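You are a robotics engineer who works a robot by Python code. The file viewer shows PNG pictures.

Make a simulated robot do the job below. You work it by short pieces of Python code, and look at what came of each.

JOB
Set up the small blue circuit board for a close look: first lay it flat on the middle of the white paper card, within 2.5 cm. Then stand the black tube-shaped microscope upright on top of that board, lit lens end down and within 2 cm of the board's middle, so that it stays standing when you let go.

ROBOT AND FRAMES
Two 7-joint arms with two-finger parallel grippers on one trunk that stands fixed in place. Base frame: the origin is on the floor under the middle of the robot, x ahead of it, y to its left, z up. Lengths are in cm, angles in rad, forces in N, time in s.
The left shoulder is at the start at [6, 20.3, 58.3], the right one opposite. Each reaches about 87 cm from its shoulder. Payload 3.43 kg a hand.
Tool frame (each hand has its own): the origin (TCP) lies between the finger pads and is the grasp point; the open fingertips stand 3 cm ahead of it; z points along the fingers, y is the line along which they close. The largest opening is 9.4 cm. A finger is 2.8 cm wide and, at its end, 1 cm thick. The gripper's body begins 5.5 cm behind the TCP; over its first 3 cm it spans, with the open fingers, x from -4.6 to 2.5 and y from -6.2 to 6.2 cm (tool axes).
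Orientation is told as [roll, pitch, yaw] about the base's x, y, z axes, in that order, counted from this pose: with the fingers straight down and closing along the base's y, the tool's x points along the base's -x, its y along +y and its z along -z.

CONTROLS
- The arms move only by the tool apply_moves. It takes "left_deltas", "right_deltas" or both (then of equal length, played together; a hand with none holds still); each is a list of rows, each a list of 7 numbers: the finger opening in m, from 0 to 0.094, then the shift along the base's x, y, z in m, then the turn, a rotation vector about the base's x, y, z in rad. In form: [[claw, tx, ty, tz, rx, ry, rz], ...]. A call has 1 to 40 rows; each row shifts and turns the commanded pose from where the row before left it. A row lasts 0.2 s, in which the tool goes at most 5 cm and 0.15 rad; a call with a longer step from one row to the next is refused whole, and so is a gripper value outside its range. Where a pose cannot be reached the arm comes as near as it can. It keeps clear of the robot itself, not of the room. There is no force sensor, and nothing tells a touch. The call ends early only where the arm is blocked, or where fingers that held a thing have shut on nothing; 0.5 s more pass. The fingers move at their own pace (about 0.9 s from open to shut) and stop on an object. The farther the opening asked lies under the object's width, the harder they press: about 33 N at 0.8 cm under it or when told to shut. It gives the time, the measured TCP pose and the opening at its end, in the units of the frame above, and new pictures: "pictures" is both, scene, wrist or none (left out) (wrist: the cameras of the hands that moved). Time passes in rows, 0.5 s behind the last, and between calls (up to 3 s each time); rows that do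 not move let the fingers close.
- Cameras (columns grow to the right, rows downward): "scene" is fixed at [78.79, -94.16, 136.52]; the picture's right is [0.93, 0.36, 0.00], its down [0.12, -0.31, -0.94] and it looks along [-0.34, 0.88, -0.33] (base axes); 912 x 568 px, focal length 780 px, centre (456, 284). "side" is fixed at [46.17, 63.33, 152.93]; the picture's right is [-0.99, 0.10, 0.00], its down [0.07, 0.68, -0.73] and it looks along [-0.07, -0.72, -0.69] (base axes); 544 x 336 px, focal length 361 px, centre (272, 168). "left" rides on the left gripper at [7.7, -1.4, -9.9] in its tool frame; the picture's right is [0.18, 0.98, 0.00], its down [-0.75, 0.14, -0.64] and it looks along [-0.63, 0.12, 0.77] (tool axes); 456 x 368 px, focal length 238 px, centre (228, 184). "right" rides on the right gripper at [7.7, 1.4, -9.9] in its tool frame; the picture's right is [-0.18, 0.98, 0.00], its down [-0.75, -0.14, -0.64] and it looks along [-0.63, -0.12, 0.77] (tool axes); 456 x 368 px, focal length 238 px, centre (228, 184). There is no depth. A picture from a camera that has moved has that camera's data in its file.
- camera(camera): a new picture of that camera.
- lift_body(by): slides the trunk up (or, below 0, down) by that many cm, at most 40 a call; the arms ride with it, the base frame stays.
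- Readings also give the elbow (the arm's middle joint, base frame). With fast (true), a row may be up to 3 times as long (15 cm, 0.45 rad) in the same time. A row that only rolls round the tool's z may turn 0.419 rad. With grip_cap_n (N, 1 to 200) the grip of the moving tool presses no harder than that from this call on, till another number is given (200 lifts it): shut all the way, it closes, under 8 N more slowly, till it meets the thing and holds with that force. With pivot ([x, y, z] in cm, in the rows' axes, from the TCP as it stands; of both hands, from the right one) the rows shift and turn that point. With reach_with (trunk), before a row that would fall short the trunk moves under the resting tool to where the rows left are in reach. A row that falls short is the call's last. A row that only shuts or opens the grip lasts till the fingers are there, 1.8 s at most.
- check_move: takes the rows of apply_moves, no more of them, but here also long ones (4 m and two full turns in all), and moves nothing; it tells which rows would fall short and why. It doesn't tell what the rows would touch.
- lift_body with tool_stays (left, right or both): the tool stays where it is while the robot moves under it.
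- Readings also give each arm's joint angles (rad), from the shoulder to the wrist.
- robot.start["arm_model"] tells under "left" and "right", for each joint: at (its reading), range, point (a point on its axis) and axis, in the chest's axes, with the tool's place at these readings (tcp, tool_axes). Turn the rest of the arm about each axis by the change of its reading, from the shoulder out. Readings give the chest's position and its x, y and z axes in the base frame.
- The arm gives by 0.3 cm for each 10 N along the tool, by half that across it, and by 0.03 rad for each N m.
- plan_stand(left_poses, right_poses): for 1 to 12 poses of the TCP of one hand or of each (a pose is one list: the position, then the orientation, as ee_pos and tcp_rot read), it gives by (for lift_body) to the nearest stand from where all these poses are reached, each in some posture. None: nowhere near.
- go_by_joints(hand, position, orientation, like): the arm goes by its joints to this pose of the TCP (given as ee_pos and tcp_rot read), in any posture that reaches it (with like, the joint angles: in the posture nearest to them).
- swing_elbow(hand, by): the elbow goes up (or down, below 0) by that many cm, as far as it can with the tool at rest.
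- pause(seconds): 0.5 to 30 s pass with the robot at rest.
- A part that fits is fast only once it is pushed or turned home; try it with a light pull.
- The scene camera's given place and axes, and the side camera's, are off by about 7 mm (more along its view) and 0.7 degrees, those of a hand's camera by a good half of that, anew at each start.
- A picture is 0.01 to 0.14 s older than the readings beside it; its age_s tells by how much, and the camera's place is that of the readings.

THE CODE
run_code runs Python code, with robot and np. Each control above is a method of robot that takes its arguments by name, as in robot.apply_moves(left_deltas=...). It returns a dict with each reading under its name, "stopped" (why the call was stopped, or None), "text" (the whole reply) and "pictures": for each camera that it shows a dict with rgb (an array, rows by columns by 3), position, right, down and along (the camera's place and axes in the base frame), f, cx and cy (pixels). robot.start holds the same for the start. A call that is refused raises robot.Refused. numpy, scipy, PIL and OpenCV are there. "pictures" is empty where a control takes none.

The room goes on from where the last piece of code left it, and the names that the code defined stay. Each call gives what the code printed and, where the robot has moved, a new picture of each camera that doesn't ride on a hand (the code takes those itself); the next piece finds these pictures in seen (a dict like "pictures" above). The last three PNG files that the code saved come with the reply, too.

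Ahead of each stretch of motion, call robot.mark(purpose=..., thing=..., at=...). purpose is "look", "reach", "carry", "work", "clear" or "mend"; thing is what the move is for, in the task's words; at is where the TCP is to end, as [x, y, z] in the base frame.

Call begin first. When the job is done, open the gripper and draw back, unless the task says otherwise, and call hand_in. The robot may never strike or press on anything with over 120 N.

Request:
begin()

```text
The code runs in /workdir/runs/start0.
t: 0.0
left_ee_pos: [42.5, 20.34, 85.55]
left_tcp_rot: [-0.001, 0.002, -0.001]
left_width: 9.39
left_joint angles: [-0.361, 0.199, 0.086, 1.094, -0.363, 1.979, 0.323]
left_elbow: [15.72, 27.59, 90.68]
right_ee_pos: [42.43, -20.33, 85.65]
right_tcp_rot: [0.0, 0.002, 0.001]
right_width: 9.41
right_joint angles: [-0.07, 0.218, 0.482, 1.089, -0.442, 2.011, 0.391]
right_elbow: [16.57, -29.26, 89.88]
trunk travel left (down, up): [-13.8, 11.2]
chest position: [0.06, -0.15, 58.2]
chest axes: [[1.0, 0.0, -0.002], [0.0, 1.0, 0.0], [0.002, 0.0, 1.0]]
at 0 s; pictures: scene, side
```

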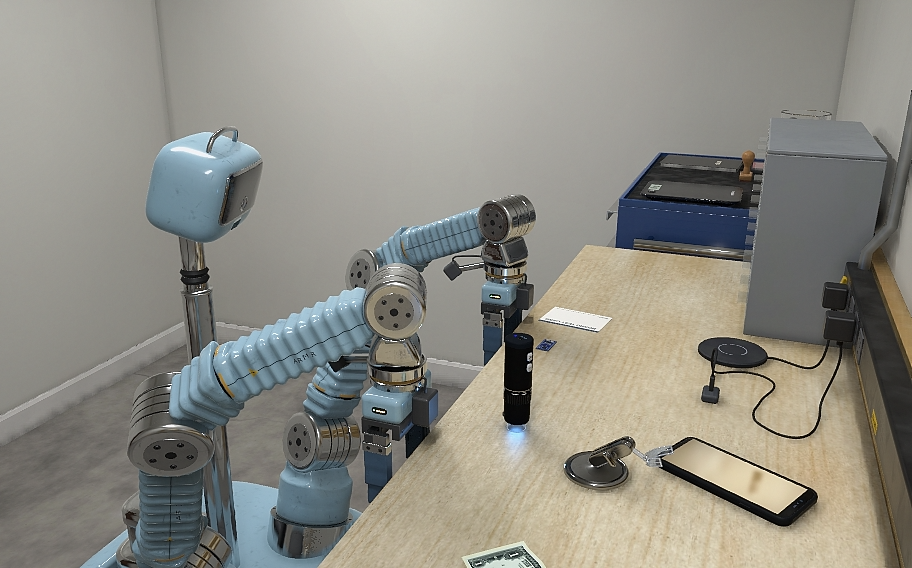

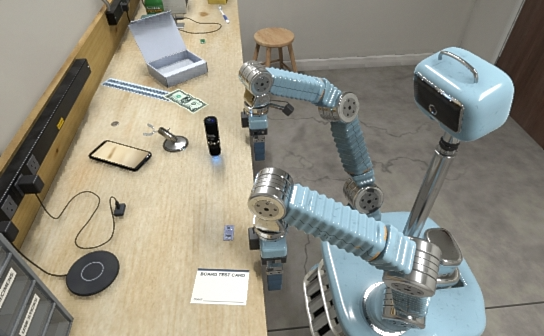

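```python
from PIL import Image
print(robot.start.keys())
print(robot.start['text'])
print(robot.start['arm_model'])
P=robot.start['pictures']
for k,v in P.items(): print(k,{a:b for a,b in v.items() if a!='rgb'})
def crop(p,box,s,name):
    im=Image.fromarray(np.asarray(p['rgb']).astype('uint8')).crop(box); im=im.resize((im.width*s,im.height*s),Image.LANCZOS); im.save(name)
crop(P['scene'],(470,290,650,470),6,'a.png')
crop(P['side'],(160,100,290,320),5,'b.png')
L=robot.camera(camera='left');R=robot.camera(camera='right')
print(L.keys())
Image.fromarray(np.hstack([L['pictures']['left']['rgb'],R['pictures']['right']['rgb']]).astype('uint8')).save('c.png')
```

```text
dict_keys(['stopped', 'text', 't', 'left_ee_pos', 'left_tcp_rot', 'left_width', 'left_joint angles', 'left_elbow', 'right_ee_pos', 'right_tcp_rot', 'right_width', 'right_joint angles', 'right_elbow', 'trunk travel left (down, up)', 'chest position', 'chest axes', 'pictures', 'arm_model'])
t: 0.0
left_ee_pos: [42.5, 20.34, 85.55]
left_tcp_rot: [-0.001, 0.002, -0.001]
left_width: 9.39
left_joint angles: [-0.361, 0.199, 0.086, 1.094, -0.363, 1.979, 0.323]
left_elbow: [15.72, 27.59, 90.68]
right_ee_pos: [42.43, -20.33, 85.65]
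right_tcp_rot: [0.0, 0.002, 0.001]
right_width: 9.41
right_joint angles: [-0.07, 0.218, 0.482, 1.089, -0.442, 2.011, 0.391]
right_elbow: [16.57, -29.26, 89.88]
trunk travel left (down, up): [-13.8, 11.2]
chest position: [0.06, -0.15, 58.2]
chest axes: [[1.0, 0.0, -0.002], [0.0, 1.0, 0.0], [0.002, 0.0, 1.0]]
{'left': {'at': [-0.36146, 0.19967, 0.0857, 1.09415, -0.36285, 1.97938, 0.32306], 'range': [[-2.25147, 2.25147], [-1.46608, 2.05949], [-2.56563, 2.56563], [0.03491, 2.56563], [-2.86234, 2.86234], [-2.00713, 2.00713], [-3.00197, 3.00197]], 'point': [[5.91, 14.73, -15.09], [5.88, 20.28, 0.12], [7.77, 23.07, 9.85], [15.41, 27.85, 32.42], [23.33, 26.56, 39.6], [42.06, 20.29, 48.22], [42.08, 20.29, 41.22]], 'axis': [[-0.0019, 0.3429, 0.9394], [0.3543, 0.8787, -0.3201], [-0.1836, -0.2703, -0.9451], [0.4314, 0.8418, -0.3245], [-0.869, 0.2912, -0.4], [0.3174, 0.9483, 0.0008], [-0.003, 0.0001, 1.0]], 'slides': [False, False, False, False, False, False, False], 'tcp': [42.12, 20.28, 27.72], 'tool_axes': [[-1.0, 0.0, -0.003], [0.0, 1.0, -0.0001], [0.003, -0.0001, -1.0]]}, 'right': {'at': [-0.07016, 0.21852, 0.48101, 1.08874, -0.44139, 2.0101, 0.39113], 'range': [[-2.25147, 2.25147], [-1.46608, 2.05949], [-2.56563, 2.56563], [0.03491, 2.56563], [-2.86234, 2.86234], [-2.00713, 2.00713], [-3.00197, 3.00197]], 'point': [[5.91, -14.73, -15.09], [5.88, -20.28, 0.12], [8.09, -23.58, 9.62], [16.28, -29.25, 31.79], [24.04, -27.73, 39.11], [42.04, -20.31, 48.33], [42.06, -20.31, 41.33]], 'axis': [[0.0019, 0.3429, -0.9394], [-0.0708, 0.9371, 0.3419], [0.2145, -0.3204, 0.9227], [-0.5135, 0.7666, 0.3856], [0.8356, 0.3445, 0.4279], [-0.3809, 0.9246, -0.0006], [0.0029, 0.0005, -1.0]], 'slides': [False, False, False, False, False, False, False], 'tcp': [42.1, -20.3, 27.83], 'tool_axes': [[-1.0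, 0.0004, -0.0029], [0.0004, 1.0, 0.0005], [0.0029, 0.0005, -1.0]]}}
scene {'position': array([ 78.79, -94.16, 136.52]), 'right': array([0.9319, 0.3627, 0.    ]), 'down': array([ 0.1211, -0.3112, -0.9426]), 'along': array([-0.3419,  0.8784, -0.3339]), 'f': 780.3, 'cx': 456.0, 'cy': 284.0, 'age_s': 0.065}
right {'position': array([ 34.63, -18.88,  95.69]), 'right': array([1.856e-01, 9.826e-01, 7.000e-04]), 'down': array([ 0.7555, -0.1431,  0.6393]), 'along': array([ 0.6283, -0.1181, -0.7689]), 'f': 238.4, 'cx': 228.0, 'cy': 184.0, 'age_s': 0.02}
left {'position': array([34.66, 18.77, 95.65]), 'right': array([-1.849e-01,  9.827e-01,  4.000e-04]), 'down': array([0.754 , 0.1416, 0.6414]), 'along': array([ 0.6303,  0.1189, -0.7672]), 'f': 238.4, 'cx': 228.0, 'cy': 184.0, 'age_s': 0.042}
side {'position': array([ 46.17,  63.33, 152.93]), 'right': array([-0.995 ,  0.0999,  0.    ]), 'down': array([ 0.0685,  0.6821, -0.728 ]), 'along': array([-0.0727, -0.7244, -0.6856]), 'f': 360.7, 'cx': 272.0, 'cy': 168.0, 'age_s': 0.108}
dict_keys(['stopped', 'text', 'taken', 'pictures'])
at 0 s; pictures: a.png, b.png, c.png
```

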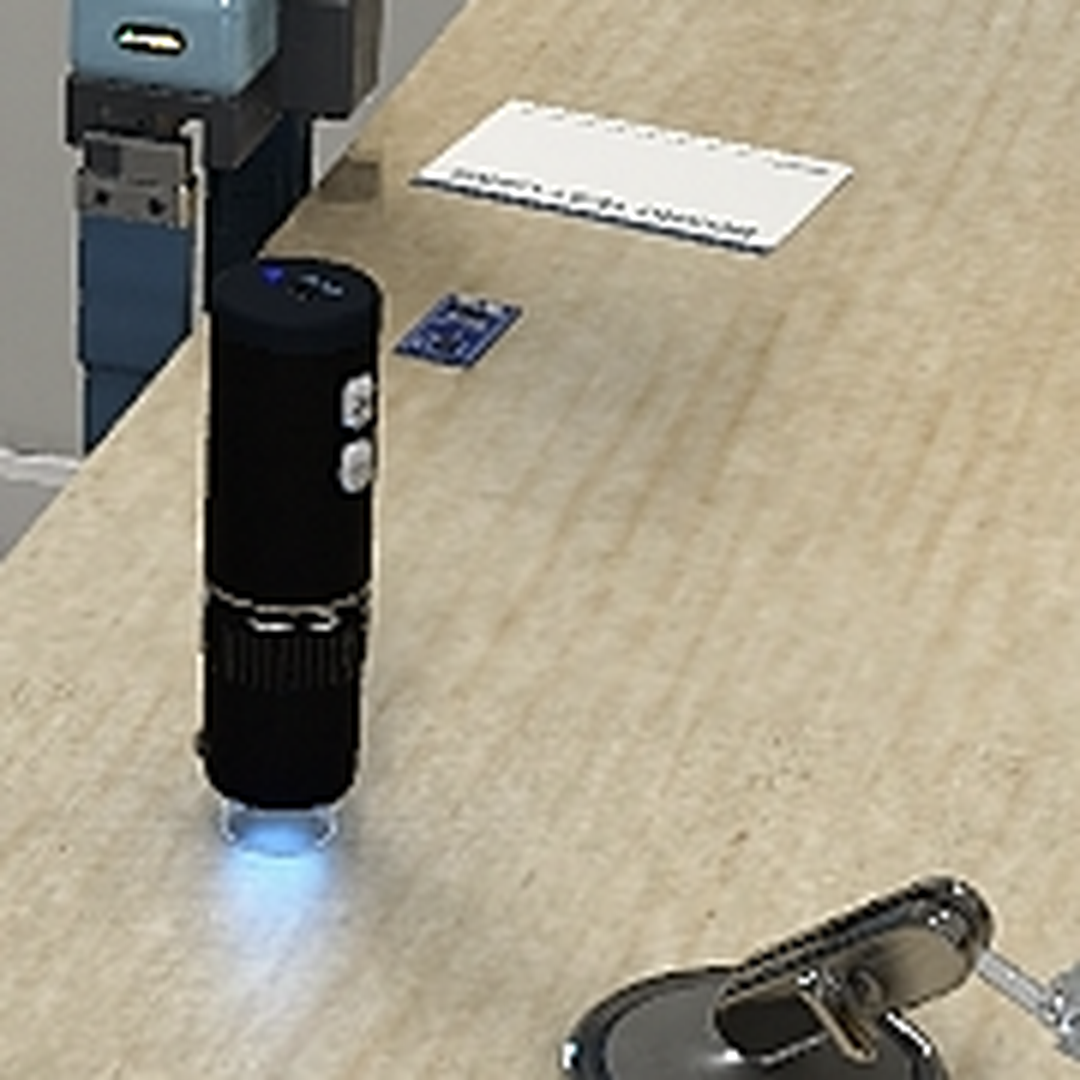

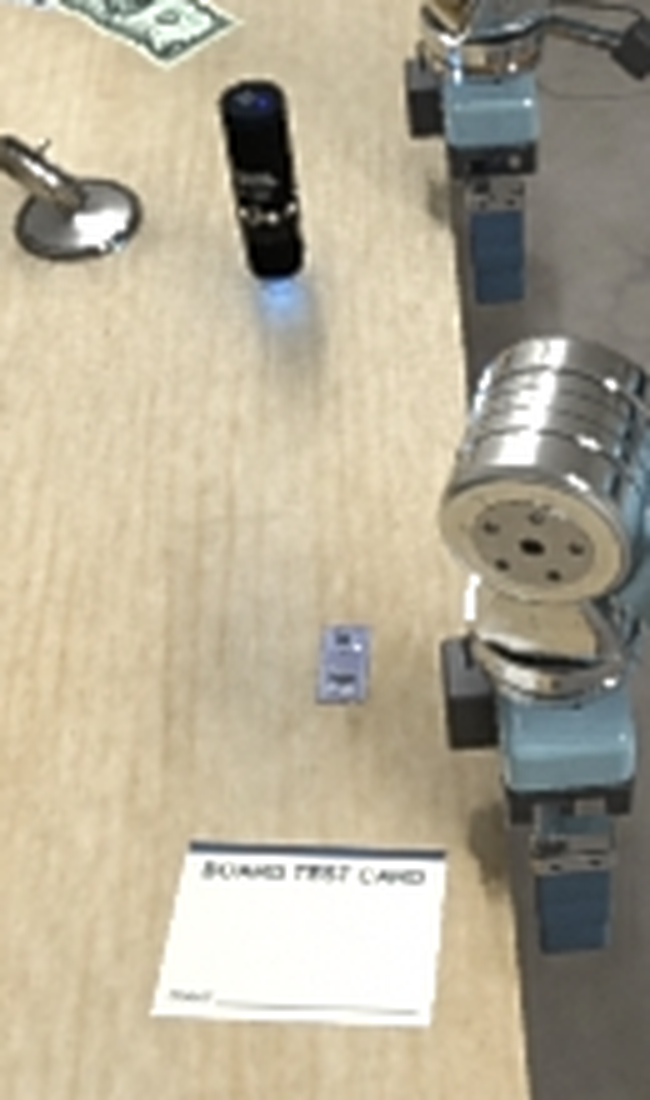

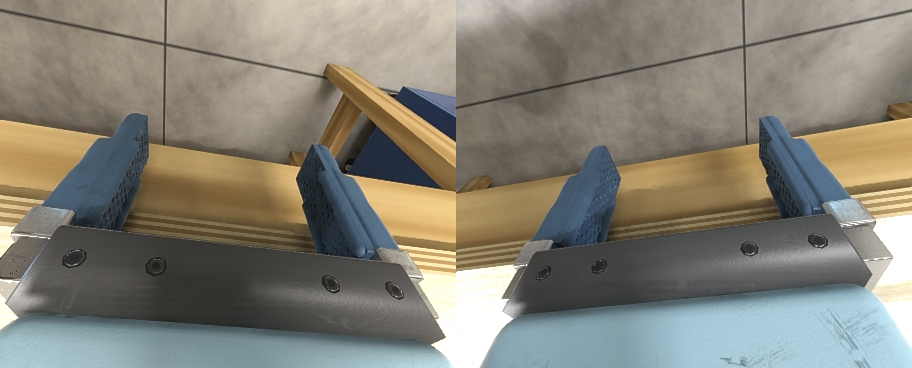

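```python
def ray(p,u,v):
    d=p['along']+p['right']*(u-p['cx'])/p['f']+p['down']*(v-p['cy'])/p['f']; return np.array(p['position'],float),d/np.linalg.norm(d)
def tri(*obs):
    A=np.zeros((3,3));b=np.zeros(3);rs=[]
    for p,u,v in obs:
        o,d=ray(p,u,v);M=np.eye(3)-np.outer(d,d);A+=M;b+=M@o;rs.append((o,M))
    x=np.linalg.solve(A,b);return x.round(2),[round(float(np.linalg.norm(M@(x-o))),2) for o,M in rs]
def onz(p,u,v,z):
    o,d=ray(p,u,v);return (o+d*(z-o[2])/d[2]).round(2)
def proj(p,x):
    d=np.array(x,float)-p['position'];z=d@p['along'];return np.array([p['cx']+p['f']*(d@p['right'])/z,p['cy']+p['f']*(d@p['down'])/z])
S,D=P['scene'],P['side']
a=lambda x,y:(S,470+x/6,290+y/6)
b=lambda x,y:(D,160+x/5,100+y/5)
for n,pa,pb in [('c1',(410,183),(447,850)),('c2',(770,254),(191,842)),('c3',(853,167),(152,1015)),('c4',(510,100),(429,1025)),
 ('b1',(394,351),(371,625)),('b2',(470,367),(321,625)),('b3',(524,307),(316,703)),('b4',(449,294),(367,703)),('mtop',(298,290),(252,100)),('mbot',(278,832),(282,292))]:
    print(n,tri(a(*pa),b(*pb)))
crop(S,(525,328,570,362),20,'a.png')
crop(D,(212,215,246,250),24,'b.png')
crop(S,(340,200,560,520),4,'c.png')
for h in ['left','right']:
    t=np.array(robot.start[h+'_ee_pos'])
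    for s in(1,-1):
        x=t+[0,s*5.2,-3];print(h,s,proj(S,x),proj(D,x))
```

```text
c1 (array([47.25, 23.75, 87.13]), [0.43, 0.43])
c2 (array([57.69, 22.27, 87.11]), [0.41, 0.41])
c3 (array([58.7 , 29.55, 87.02]), [0.28, 0.28])
c4 (array([48.29, 31.08, 87.09]), [0.37, 0.37])
b1 (array([50.07, 12.09, 87.35]), [0.44, 0.44])
b2 (array([52.23, 11.82, 87.34]), [0.34, 0.34])
b3 (array([52.51, 16.06, 87.31]), [0.38, 0.38])
b4 (array([50.36, 16.28, 87.27]), [0.45, 0.45])
mtop (array([ 54.53, -12.01,  99.51]), [0.39, 0.39])
mbot (array([ 54.33, -11.54,  87.01]), [0.37, 0.37])
left 1 [511.2337169 337.1054389] [271.41270961 287.80820038]
left -1 [491.94530262 360.91616359] [266.97382099 246.31916626]
right 1 [415.20482591 454.2281745 ] [257.89688535 159.05920575]
right -1 [378.64569566 499.21575924] [255.51708573 136.97751194]
at 0 s; pictures: a.png, b.png, c.png
```

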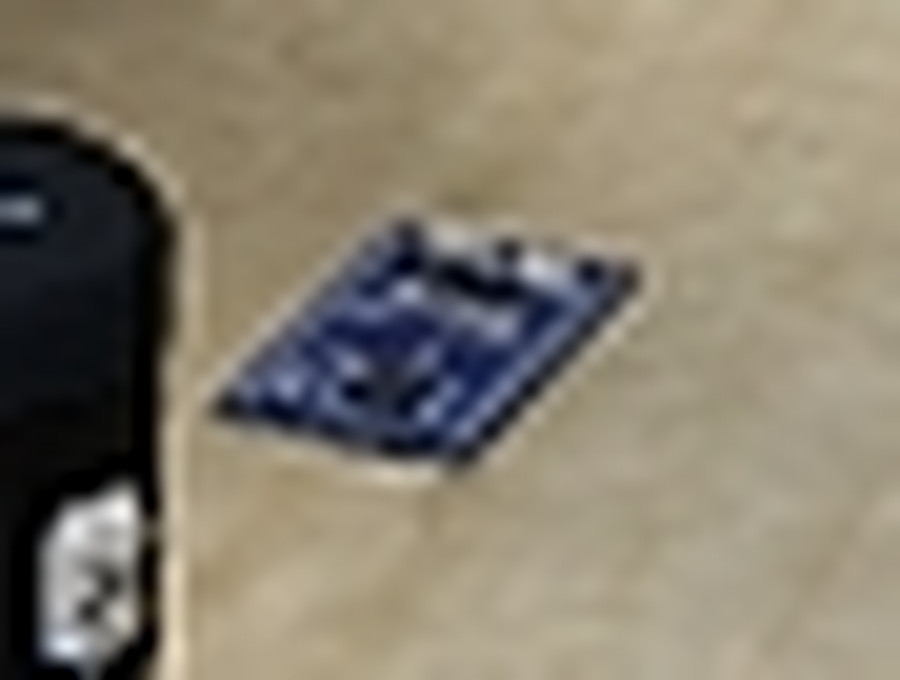

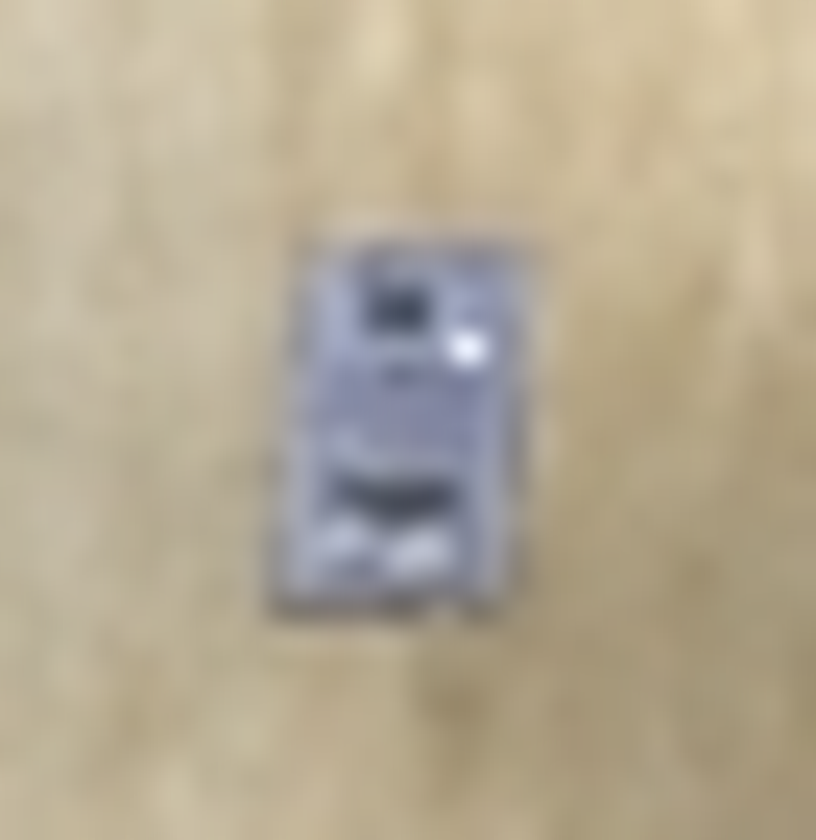

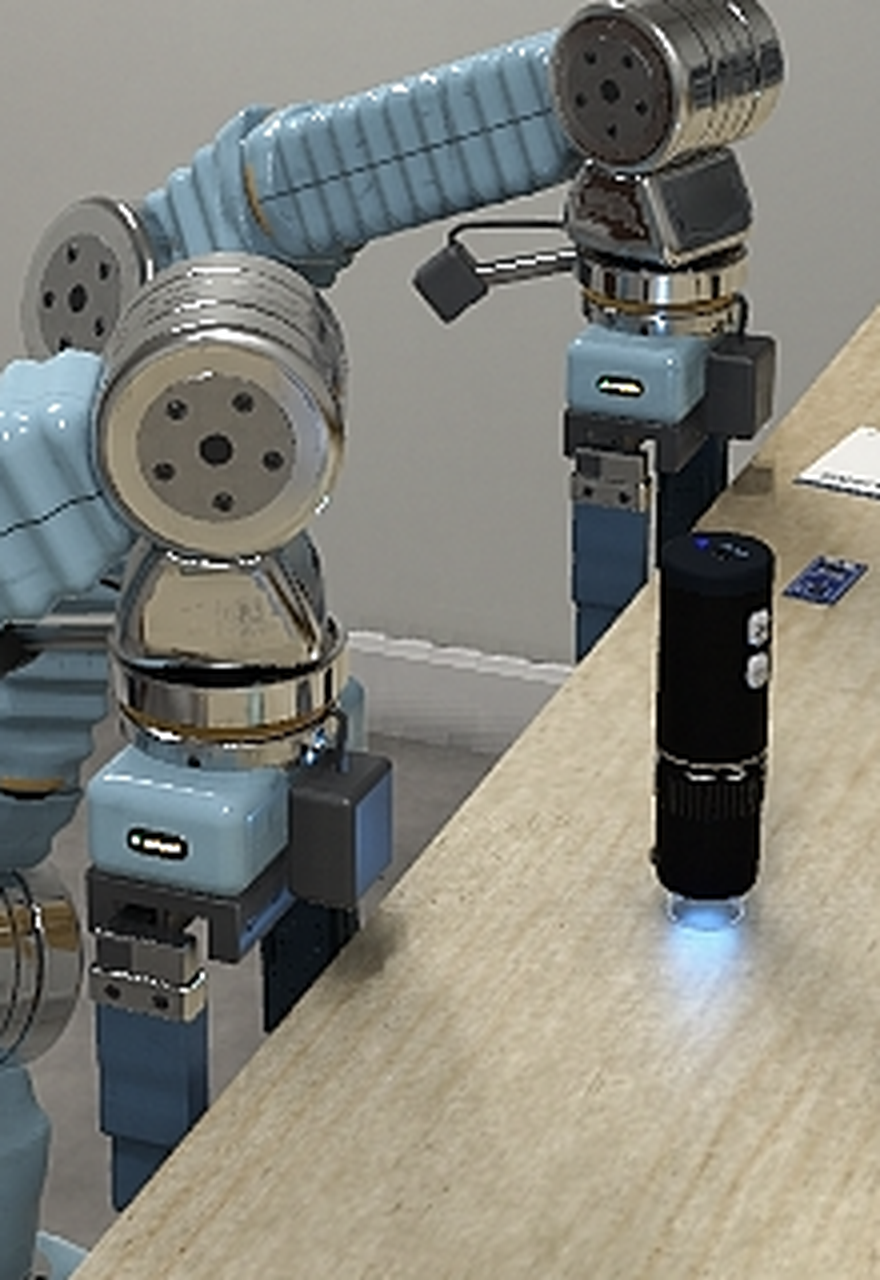

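```python
from scipy.spatial.transform import Rotation as Rot
for uv in [(318,567),(450,411),(585,246)]: print('edge scene',onz(S,*uv,87.05))
for uv in [(266,320),(252,160),(241,30)]: print('edge side',onz(D,*uv,87.05))
lp=[[51.3,14,90,0,0,-0.06],[51.3,14,95,0,0,-0.06],[53,26.7,90,0,0,-0.13],[53,26.7,94,0,0,-0.13]]
print(robot.plan_stand(left_poses=lp)['text'])
for pit in (-0.5,-0.65,-0.8,-1.0):
    print(pit,'L',robot.plan_stand(left_poses=lp+[[54.4,-11.8,96.5,0,pit,-0.45],[54.4,-11.8,100,0,pit,-0.45],[53,26.7,100,0,pit,0]])['text'])
    print(pit,'R',robot.plan_stand(left_poses=lp,right_poses=[[54.4,-11.8,96.5,0,pit,0],[54.4,-11.8,100,0,pit,0],[53,26.7,100,0,pit,0.8],[53,26.7,97,0,pit,0.8]])['text'])
```

```text
edge scene [ 44.91 -42.81  87.05]
edge scene [ 45.36 -10.41  87.05]
edge scene [45.51 69.63 87.05]
edge side [44.36 34.21 87.05]
edge side [44.3  -9.99 87.05]
edge side [ 44.   -97.53  87.05]
by: None
-0.5 L by: None
-0.5 R by: None
-0.65 L by: None
-0.65 R by: None
-0.8 L by: None
-0.8 R by: None
-1.0 L by: None
-1.0 R by: None
at 0 s; pictures: scene, side
```

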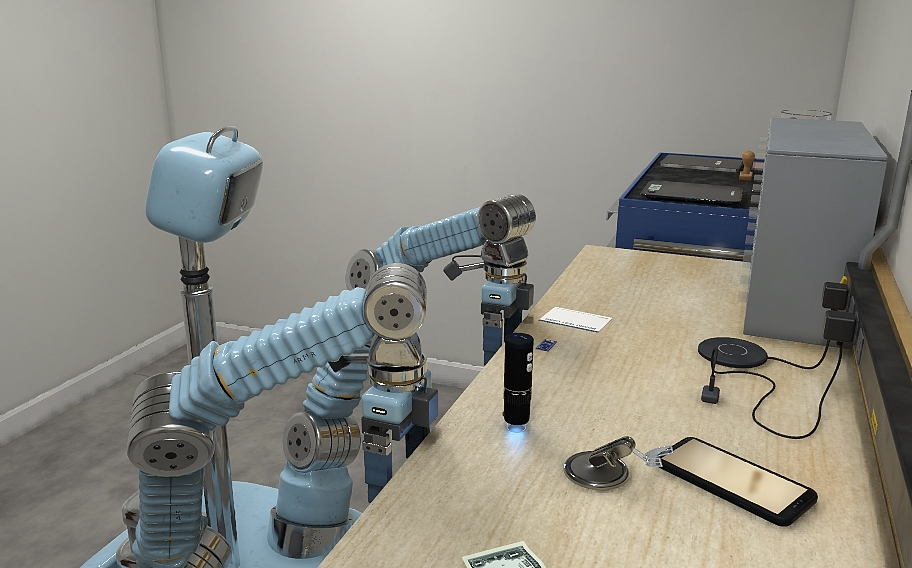

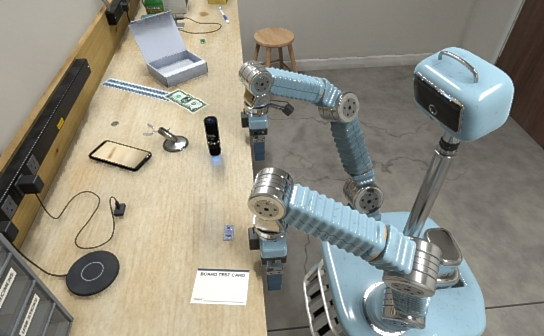

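```python
from scipy.optimize import least_squares
AM=robot.start['arm_model']
R0=np.diag([-1.,1,-1])
def Rt(rpy): return Rot.from_euler('xyz',rpy).as_matrix()@R0
def fk(h,q,pts=False):
    m=AM[h];R=np.eye(3);t=np.zeros(3);out=[]
    for i in range(7):
        p=np.array(m['point'][i]);ax=np.array(m['axis'][i]);ax=ax/np.linalg.norm(ax)
        out.append(R@p+t)
        Ri=Rot.from_rotvec(ax*(q[i]-m['at'][i])).as_matrix()
        t=R@(p-Ri@p)+t;R=R@Ri
    if pts: return np.array(out)
    return R@np.array(m['tcp'])+t,R@np.array(m['tool_axes']).T
def ik(h,pos,rpy,lift=11.2,q0=None):
    m=AM[h];rg=np.array(m['range']);c=np.array([0.35,0,57.83+lift]);Rg=Rt(rpy)
    q0=np.clip(m['at'] if q0 is None else q0,rg[:,0]+.011,rg[:,1]-.011)
    def f(q):
        p,R=fk(h,q);return np.r_[p+c-pos,30*Rot.from_matrix(R@Rg.T).as_rotvec(),0.01*(q-q0)]
    r=least_squares(f,q0,bounds=(rg[:,0]+.01,rg[:,1]-.01));return r.x.round(2),round(float(np.linalg.norm(r.fun[:6])),2)
for p in lp+[[51.3,14,92,0,0,0],[53,26.7,92,0,0,0],[51.3,14,95,0,-.15,0],[53,26.7,94,0,-.15,0],[54.4,-11.8,96.5,0,-.7,-.45],[54.4,-11.8,100,0,-.7,-.45],[54.4,-11.8,100,0,-.9,-.45],[53,26.7,100,0,-.7,0]]:
    print(p,ik('left',p[:3],p[3:]),robot.plan_stand(left_poses=[p])['text'])
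for p in [[54.4,-11.8,100,0,-.7,0],[53,26.7,99,0,-.8,.8],[53,26.7,99,0,-1.0,.8],[53,26.7,99,0,-1.2,.8]]:
    print(p,ik('right',p[:3],p[3:]),robot.plan_stand(right_poses=[p])['text'])
```

```text
[51.3, 14, 90, 0, 0, -0.06] (array([-0.36,  0.46,  0.09,  1.  , -0.37,  1.83,  0.32]), 0.0) by: 10.0
[51.3, 14, 95, 0, 0, -0.06] (array([-0.71,  0.6 , -0.65,  0.69, -0.  ,  2.  ,  0.08]), 0.38) by: None
[53, 26.7, 90, 0, 0, -0.13] (array([-0.14,  0.43,  0.05,  0.89, -0.38,  1.87, -0.04]), 0.0) by: None
[53, 26.7, 94, 0, 0, -0.13] (array([-0.47,  0.56, -0.69,  0.64, -0.  ,  2.  , -0.27]), 0.45) by: None
[51.3, 14, 92, 0, 0, 0] (array([-0.39,  0.49,  0.08,  0.88, -0.37,  1.91,  0.36]), 0.0) by: None
[53, 26.7, 92, 0, 0, 0] (array([-0.17,  0.48,  0.04,  0.75, -0.39,  1.96,  0.06]), 0.0) by: None
[51.3, 14, 95, 0, -0.15, 0] (array([-0.43,  0.43,  0.09,  0.89, -0.43,  1.84,  0.37]), 0.0) by: None
[53, 26.7, 94, 0, -0.15, 0] (array([-0.19,  0.38,  0.04,  0.85, -0.4 ,  1.82,  0.08]), 0.0) by: None
[54.4, -11.8, 96.5, 0, -0.7, -0.45] (array([-0.73,  0.6 ,  0.2 ,  0.94, -0.6 ,  1.23,  0.4 ]), 0.0) by: 10.0
[54.4, -11.8, 100, 0, -0.7, -0.45] (array([-0.78,  0.68,  0.16,  0.69, -0.57,  1.38,  0.32]), 0.0) by: None
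[54.4, -11.8, 100, 0, -0.9, -0.45] (array([-0.73,  0.5 ,  0.21,  1.07, -0.71,  1.04,  0.48]), 0.0) by: 10.0
[53, 26.7, 100, 0, -0.7, 0] (array([-0.27,  0.05,  0.02,  1.26, -0.48,  1.23,  0.18]), 0.0) by: 10.0
[54.4, -11.8, 100, 0, -0.7, 0] (array([-0.22,  0.26,  0.52,  1.19, -0.81,  1.36,  0.59]), 0.0) by: 10.0
[53, 26.7, 99, 0, -0.8, 0.8] (array([-0.89,  1.03,  0.33,  0.22, -0.58,  1.36,  0.05]), 1.22) by: None
[53, 26.7, 99, 0, -1.0, 0.8] (array([-0.72,  0.81,  0.55,  0.78, -0.82,  0.97,  0.29]), 0.0) by: None
[53, 26.7, 99, 0, -1.2, 0.8] (array([-0.63,  0.69,  0.55,  1.1 , -1.01,  0.63,  0.54]), 0.0) by: None
at 0 s; pictures: scene, side
```

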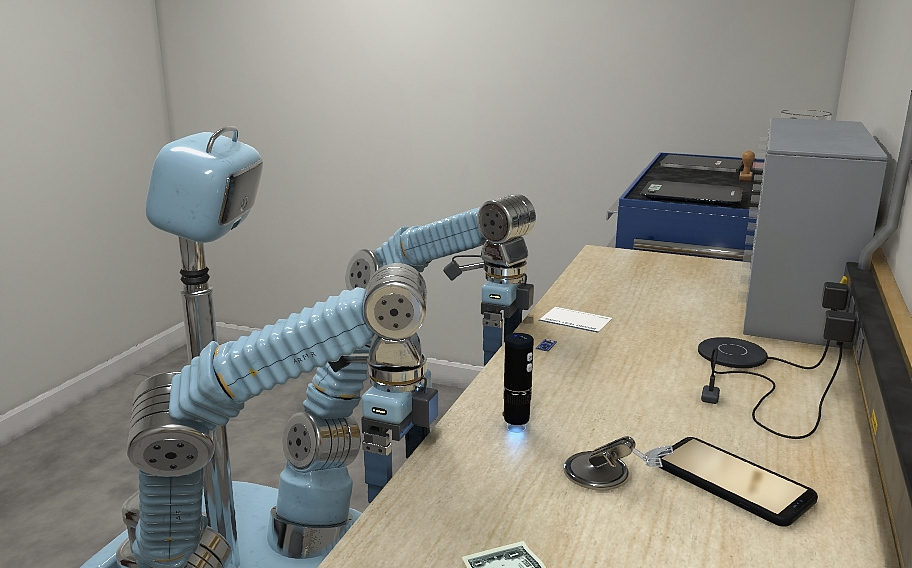

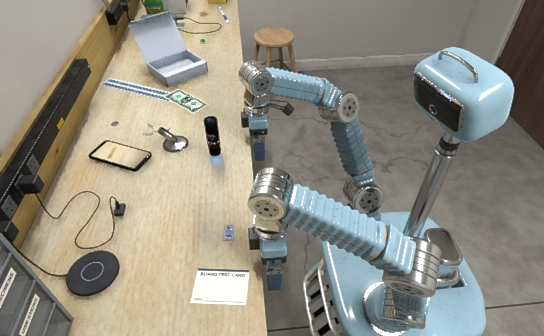

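```python
robot.mark(purpose='reach',thing='small blue circuit board',at=[42.5,20.3,96.7])
st=robot.lift_body(by=11.2);print(st['text'])
def cam(n): return robot.camera(camera=n)['pictures'][n]
L0=L['pictures']['left']
L1=cam('left');R1=cam('right')
crop(L1,(0,0,456,368),2,'a.png')
def rows_to(p0,r0,way,w0):
    """way: list of (pos,rpy,width_cm,nrows)"""
    rows=[];p=np.array(p0,float);R=Rot.from_euler('xyz',r0);w=w0
    for pos,rpy,wd,n in way:
        R2=Rot.from_euler('xyz',rpy);dr=(R2*R.inv()).as_rotvec()/n;dp=(np.array(pos,float)-p)/n/100
        for i in range(n): rows.append([float(min(0.094,max(0,(w+(wd-w)*(i+1)/n)/100))),*map(float,dp),*map(float,dr)])
        p=np.array(pos,float);R=R2;w=wd
    return rows
rows=rows_to(st['left_ee_pos'],st['left_tcp_rot'],[([51.3,14,92.5],[0,0,-.06],6.5,5),([51.3,14,90],[0,0,-.06],6.5,2),([51.3,14,91.5],[0,0,-.06],6.5,2),([53,26.7,91.5],[0,0,-.13],6.5,5),([53,26.7,90],[0,0,-.13],6.5,2)],9.4)
print(robot.check_move(left_deltas=rows)['text'])
```

```text
t: 2.0
left_ee_pos: [42.38, 20.18, 96.75]
left_tcp_rot: [-0.001, 0.002, -0.001]
left_width: 9.39
left_joint angles: [-0.353, 0.197, 0.096, 1.098, -0.363, 1.979, 0.325]
left_elbow: [15.65, 27.85, 101.58]
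right_ee_pos: [42.46, -20.36, 96.84]
right_tcp_rot: [0.0, 0.002, 0.001]
right_width: 9.41
right_joint angles: [-0.072, 0.218, 0.478, 1.089, -0.44, 2.011, 0.391]
right_elbow: [16.33, -29.09, 101.02]
trunk travel left (down, up): [-25.0, 0.0]
chest position: [0.12, -0.01, 69.32]
chest axes: [[1.0, 0.0, -0.002], [0.0, 1.0, 0.0], [0.002, 0.0, 1.0]]
every row is in reach
at 2 s; pictures: scene, side, a.png
```

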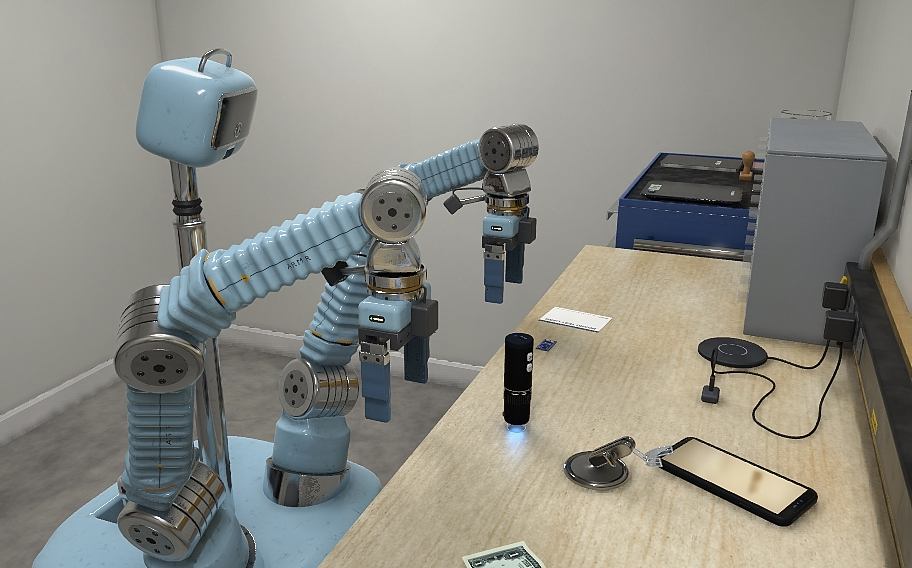

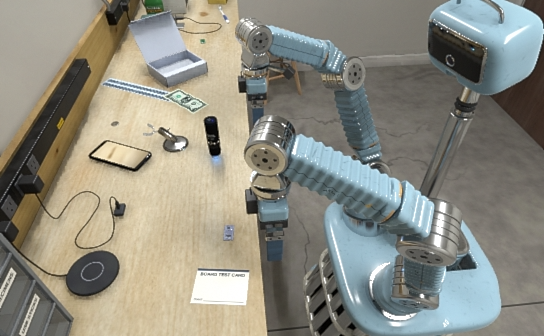

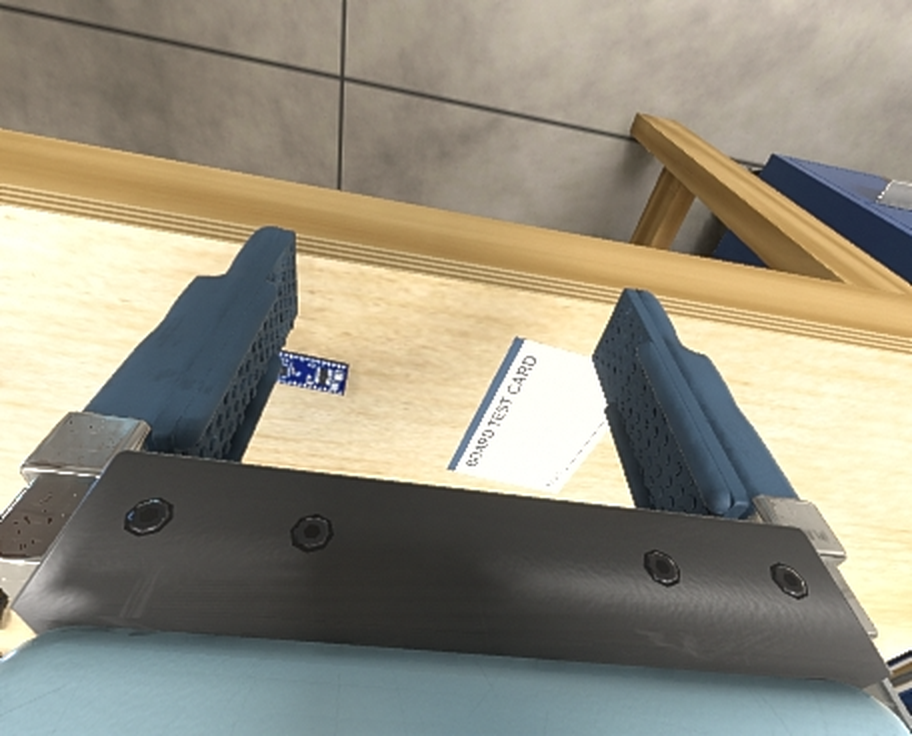

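```python
def avgcam(n,k=4):
    ps=[cam(n) for _ in range(k)];p=dict(ps[0]);p['rgb']=np.mean([np.asarray(q['rgb'],float) for q in ps],0);return p
L1=avgcam('left');st1=st
S1=avgcam('scene');D1=avgcam('side')
print({a:b for a,b in L1.items() if a!='rgb'})
for uv in [(174.5,182),(172,197.5),(258,168.5),(223.5,234)]: print(onz(L1,*uv,87.1))
crop(L1,(125,160,190,210),14,'a.png')
crop(L1,(210,135,340,255),8,'b.png')
crop(R1,(0,0,456,368),2,'c.png')
t=np.array(st['left_ee_pos'])
for sx in(-1.4,1.4):
  for sy in(-4.7,4.7): print(sx,sy,proj(L1,t+[sx,sy,-3])*2)
```

```text
{'position': array([ 34.65,  18.82, 106.72]), 'right': array([-0.1833,  0.9831,  0.0021]), 'down': array([0.7558, 0.1395, 0.6399]), 'along': array([ 0.6287,  0.1188, -0.7685]), 'f': 238.4, 'cx': 228.0, 'cy': 184.0, 'age_s': 0.043}
[51.46 16.21 87.1 ]
[53.78 16.03 87.1 ]
[48.13 24.48 87.1 ]
[59.11 22.83 87.1 ]
-1.4 -4.7 [298.67454092 227.91145162]
-1.4 4.7 [611.06632475 281.20559349]
1.4 -4.7 [300.78003883 309.92147214]
1.4 4.7 [579.55280092 351.92964907]
at 2 s; pictures: a.png, b.png, c.png
```

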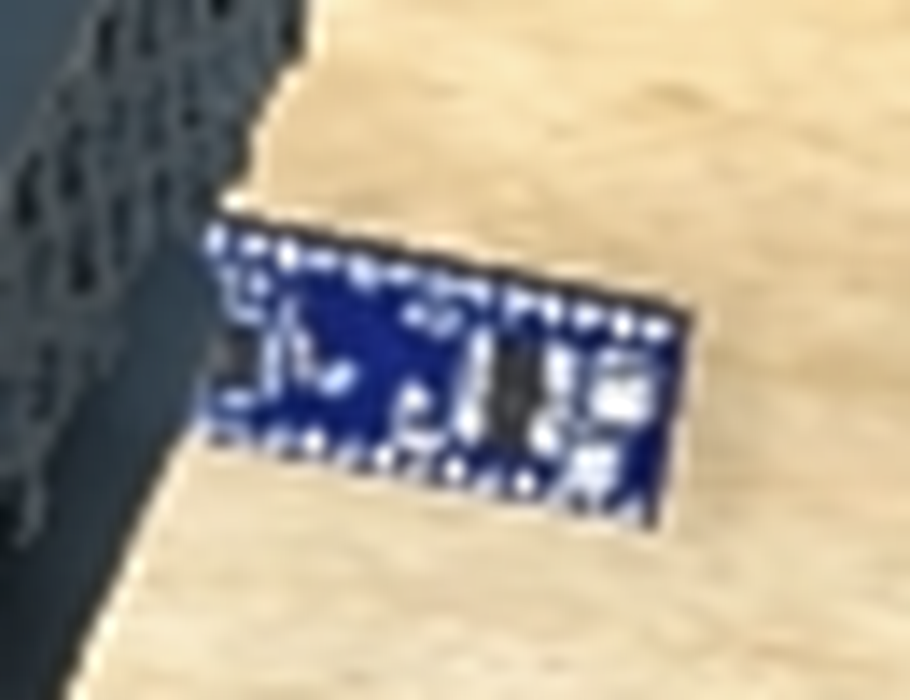

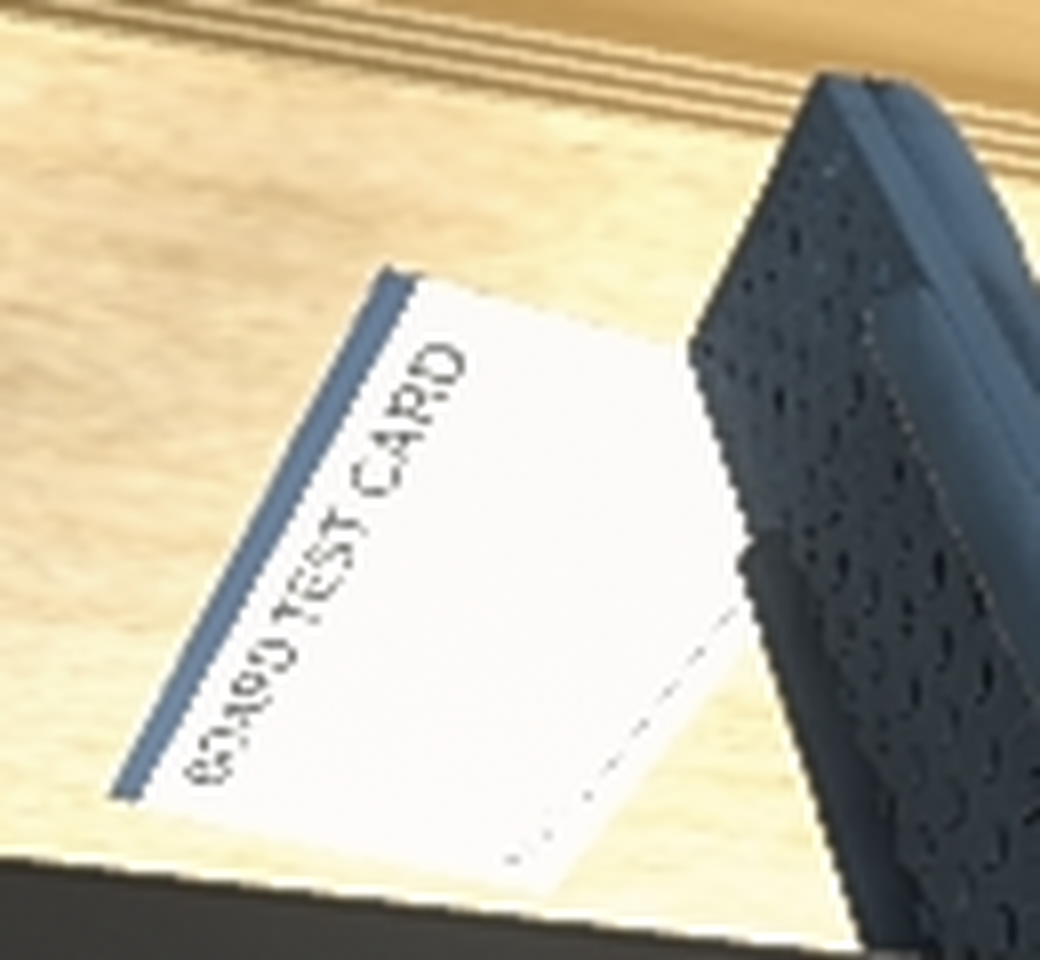

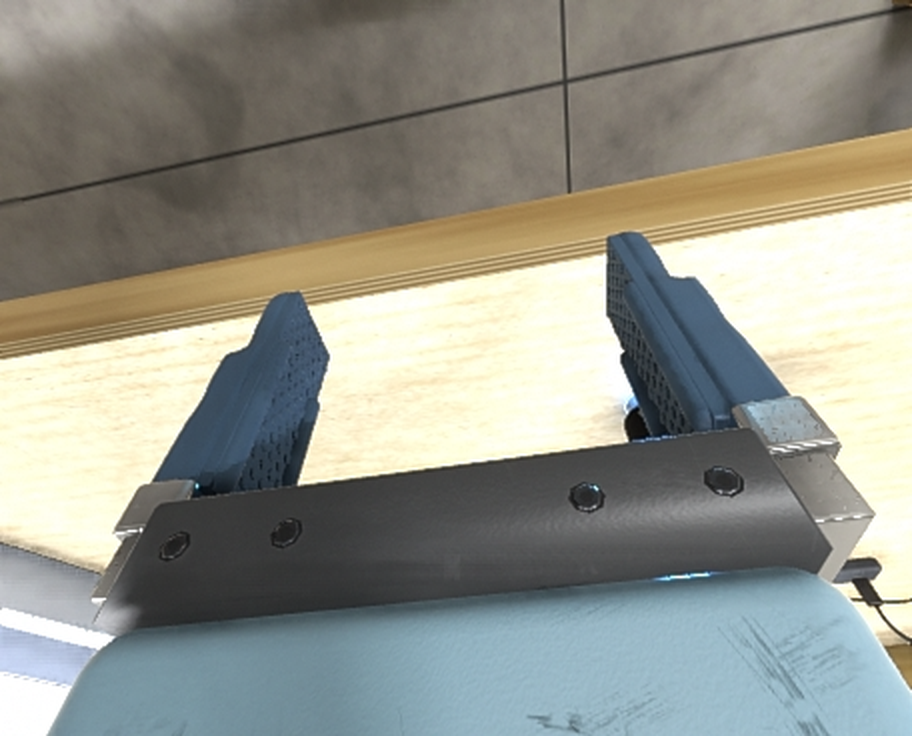

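```python
cmd={'p':np.array(st['left_ee_pos']),'r':np.array(st['left_tcp_rot']),'w':9.4}
def go(way,check=False,**kw):
    global st
    rows=rows_to(cmd['p'],cmd['r'],way,cmd['w'])
    c=robot.check_move(left_deltas=rows)['text']
    if check or 'every row is in reach' not in c:
        print('CHECK:',c);return None
    st=robot.apply_moves(left_deltas=rows,**kw)
    cmd.update(p=np.array(way[-1][0],float),r=np.array(way[-1][1],float),w=way[-1][2])
    print('cmd',cmd,'\n',{k:st[k] for k in ['stopped','t','left_ee_pos','left_tcp_rot','left_width','left_joint angles','left_elbow','chest position']})
    return st
robot.mark(purpose='reach',thing='small blue circuit board',at=[51.3,14.1,93.2])
if go([([49,15.3,94.6],[0,0,-.04],7.2,3),([51.3,14.1,93.2],[0,0,-.06],6.4,2)]):
    L2=avgcam('left');st2=st;S2=avgcam('scene');D2=avgcam('side')
    crop(L2,(0,0,456,368),2,'a.png')
    crop(L2,(150,80,310,200),7,'b.png')
    print({a:b for a,b in L2.items() if a!='rgb'})
```

```text
cmd {'p': array([51.3, 14.1, 93.2]), 'r': array([ 0.  ,  0.  , -0.06]), 'w': 6.4} 
 {'stopped': None, 't': 4.1, 'left_ee_pos': [51.35, 14.16, 93.42], 'left_tcp_rot': [0.006, -0.004, -0.057], 'left_width': 6.41, 'left_joint angles': [-0.391, 0.513, 0.103, 0.798, -0.4, 1.969, 0.295], 'left_elbow': [24.21, 22.41, 98.49], 'chest position': [0.14, -0.03, 69.33]}
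{'position': array([ 43.41,  13.05, 103.27]), 'right': array([-0.1298,  0.9915,  0.0053]), 'down': array([0.7576, 0.0958, 0.6457]), 'along': array([ 0.6397,  0.0879, -0.7637]), 'f': 238.4, 'cx': 228.0, 'cy': 184.0, 'age_s': 0.034}
at 4 s; pictures: scene, side, a.png, b.png
```

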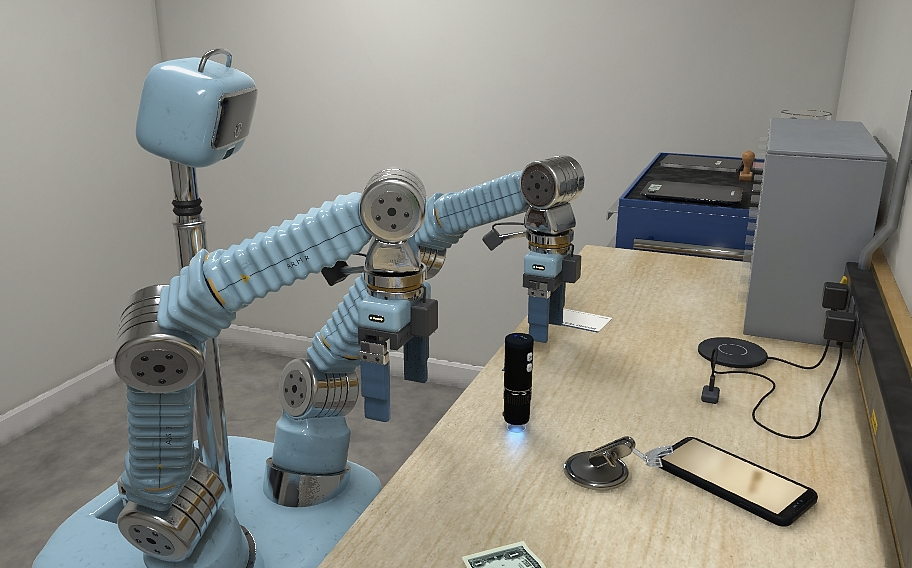

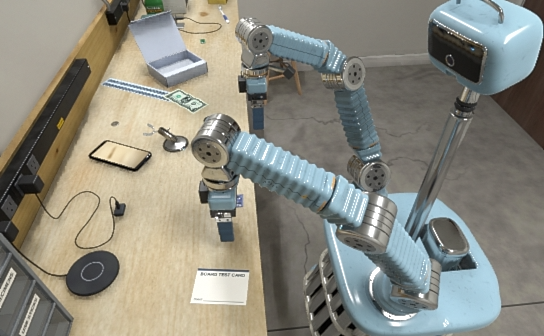

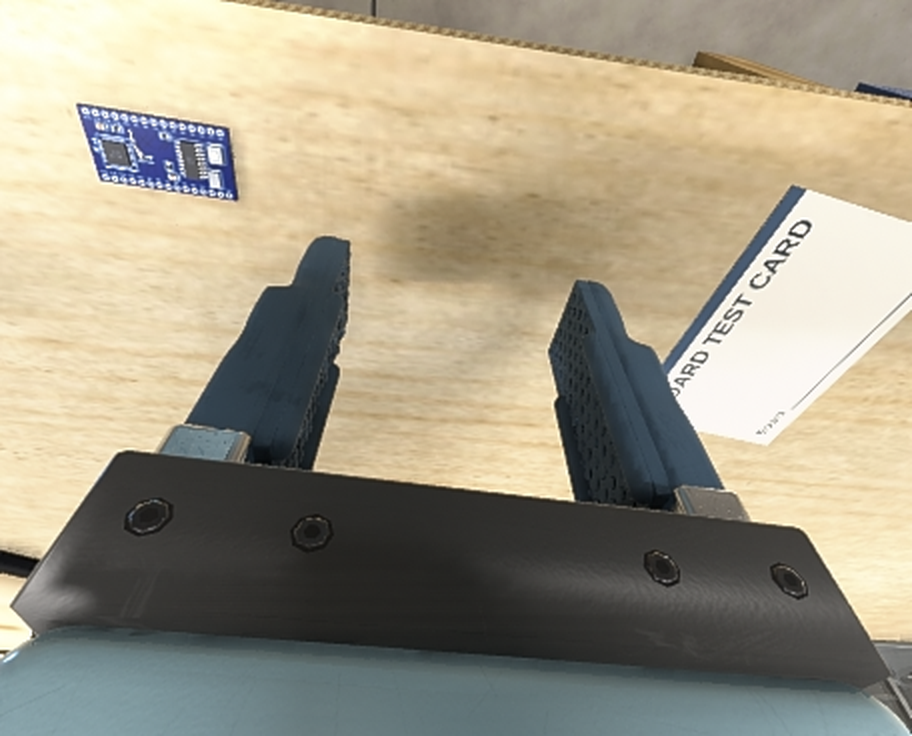

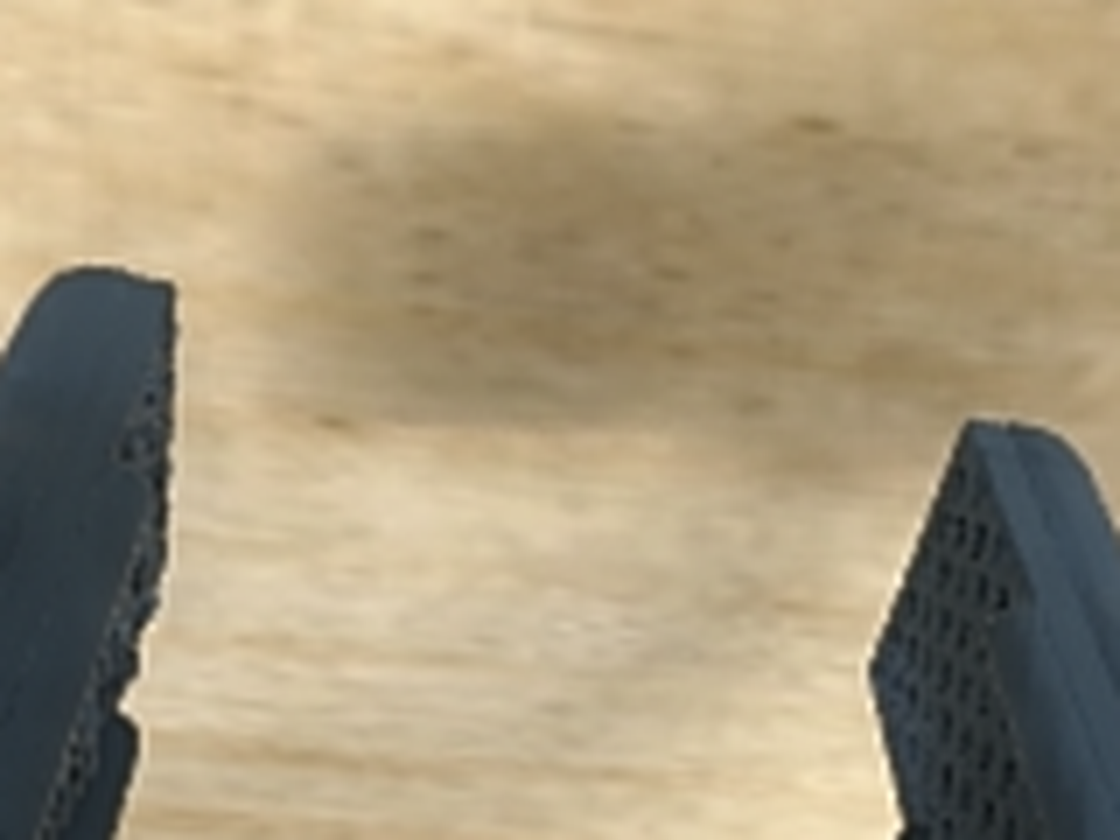

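```python
L2b=avgcam('left')
print(np.abs(L2b['rgb']-L2['rgb'])[40:110,30:130].mean())
crop(L2b,(30,40,130,110),11,'a.png')
im=np.hstack([D1['rgb'][100:320,160:290],avgcam('side')['rgb'][100:320,160:290]])
crop({'rgb':im},(0,0,260,220),4,'b.png')
im=np.hstack([S1['rgb'][280:450,480:630],avgcam('scene')['rgb'][280:450,480:630]])
crop({'rgb':im},(0,0,300,170),4,'c.png')
for uv in [(38.5,51.5),(114.5,63.5),(119,100.5),(49.5,90.5)]: print(onz(L2,*uv,87.3),onz(L2,*uv,88))
print('c1',tri((L1,210+388/8,135+265/8),(L2,395.5,92)))
print('c3',tri((L1,210+548/8,135+893/8),(L2,384,222)))
```

```text
1.1241190476190477
[47.97  2.37 87.3 ] [47.77  2.84 88.  ]
[48.07  6.73 87.3 ] [47.86  7.   88.  ]
[50.39  6.63 87.3 ] [50.08  6.91 88.  ]
[50.29  2.22 87.3 ] [49.99  2.7  88.  ]
c1 (array([47.22, 24.14, 88.32]), [0.02, 0.02])
c3 (array([58.46, 29.8 , 88.62]), [0.01, 0.01])
at 4 s; pictures: a.png, b.png, c.png
```

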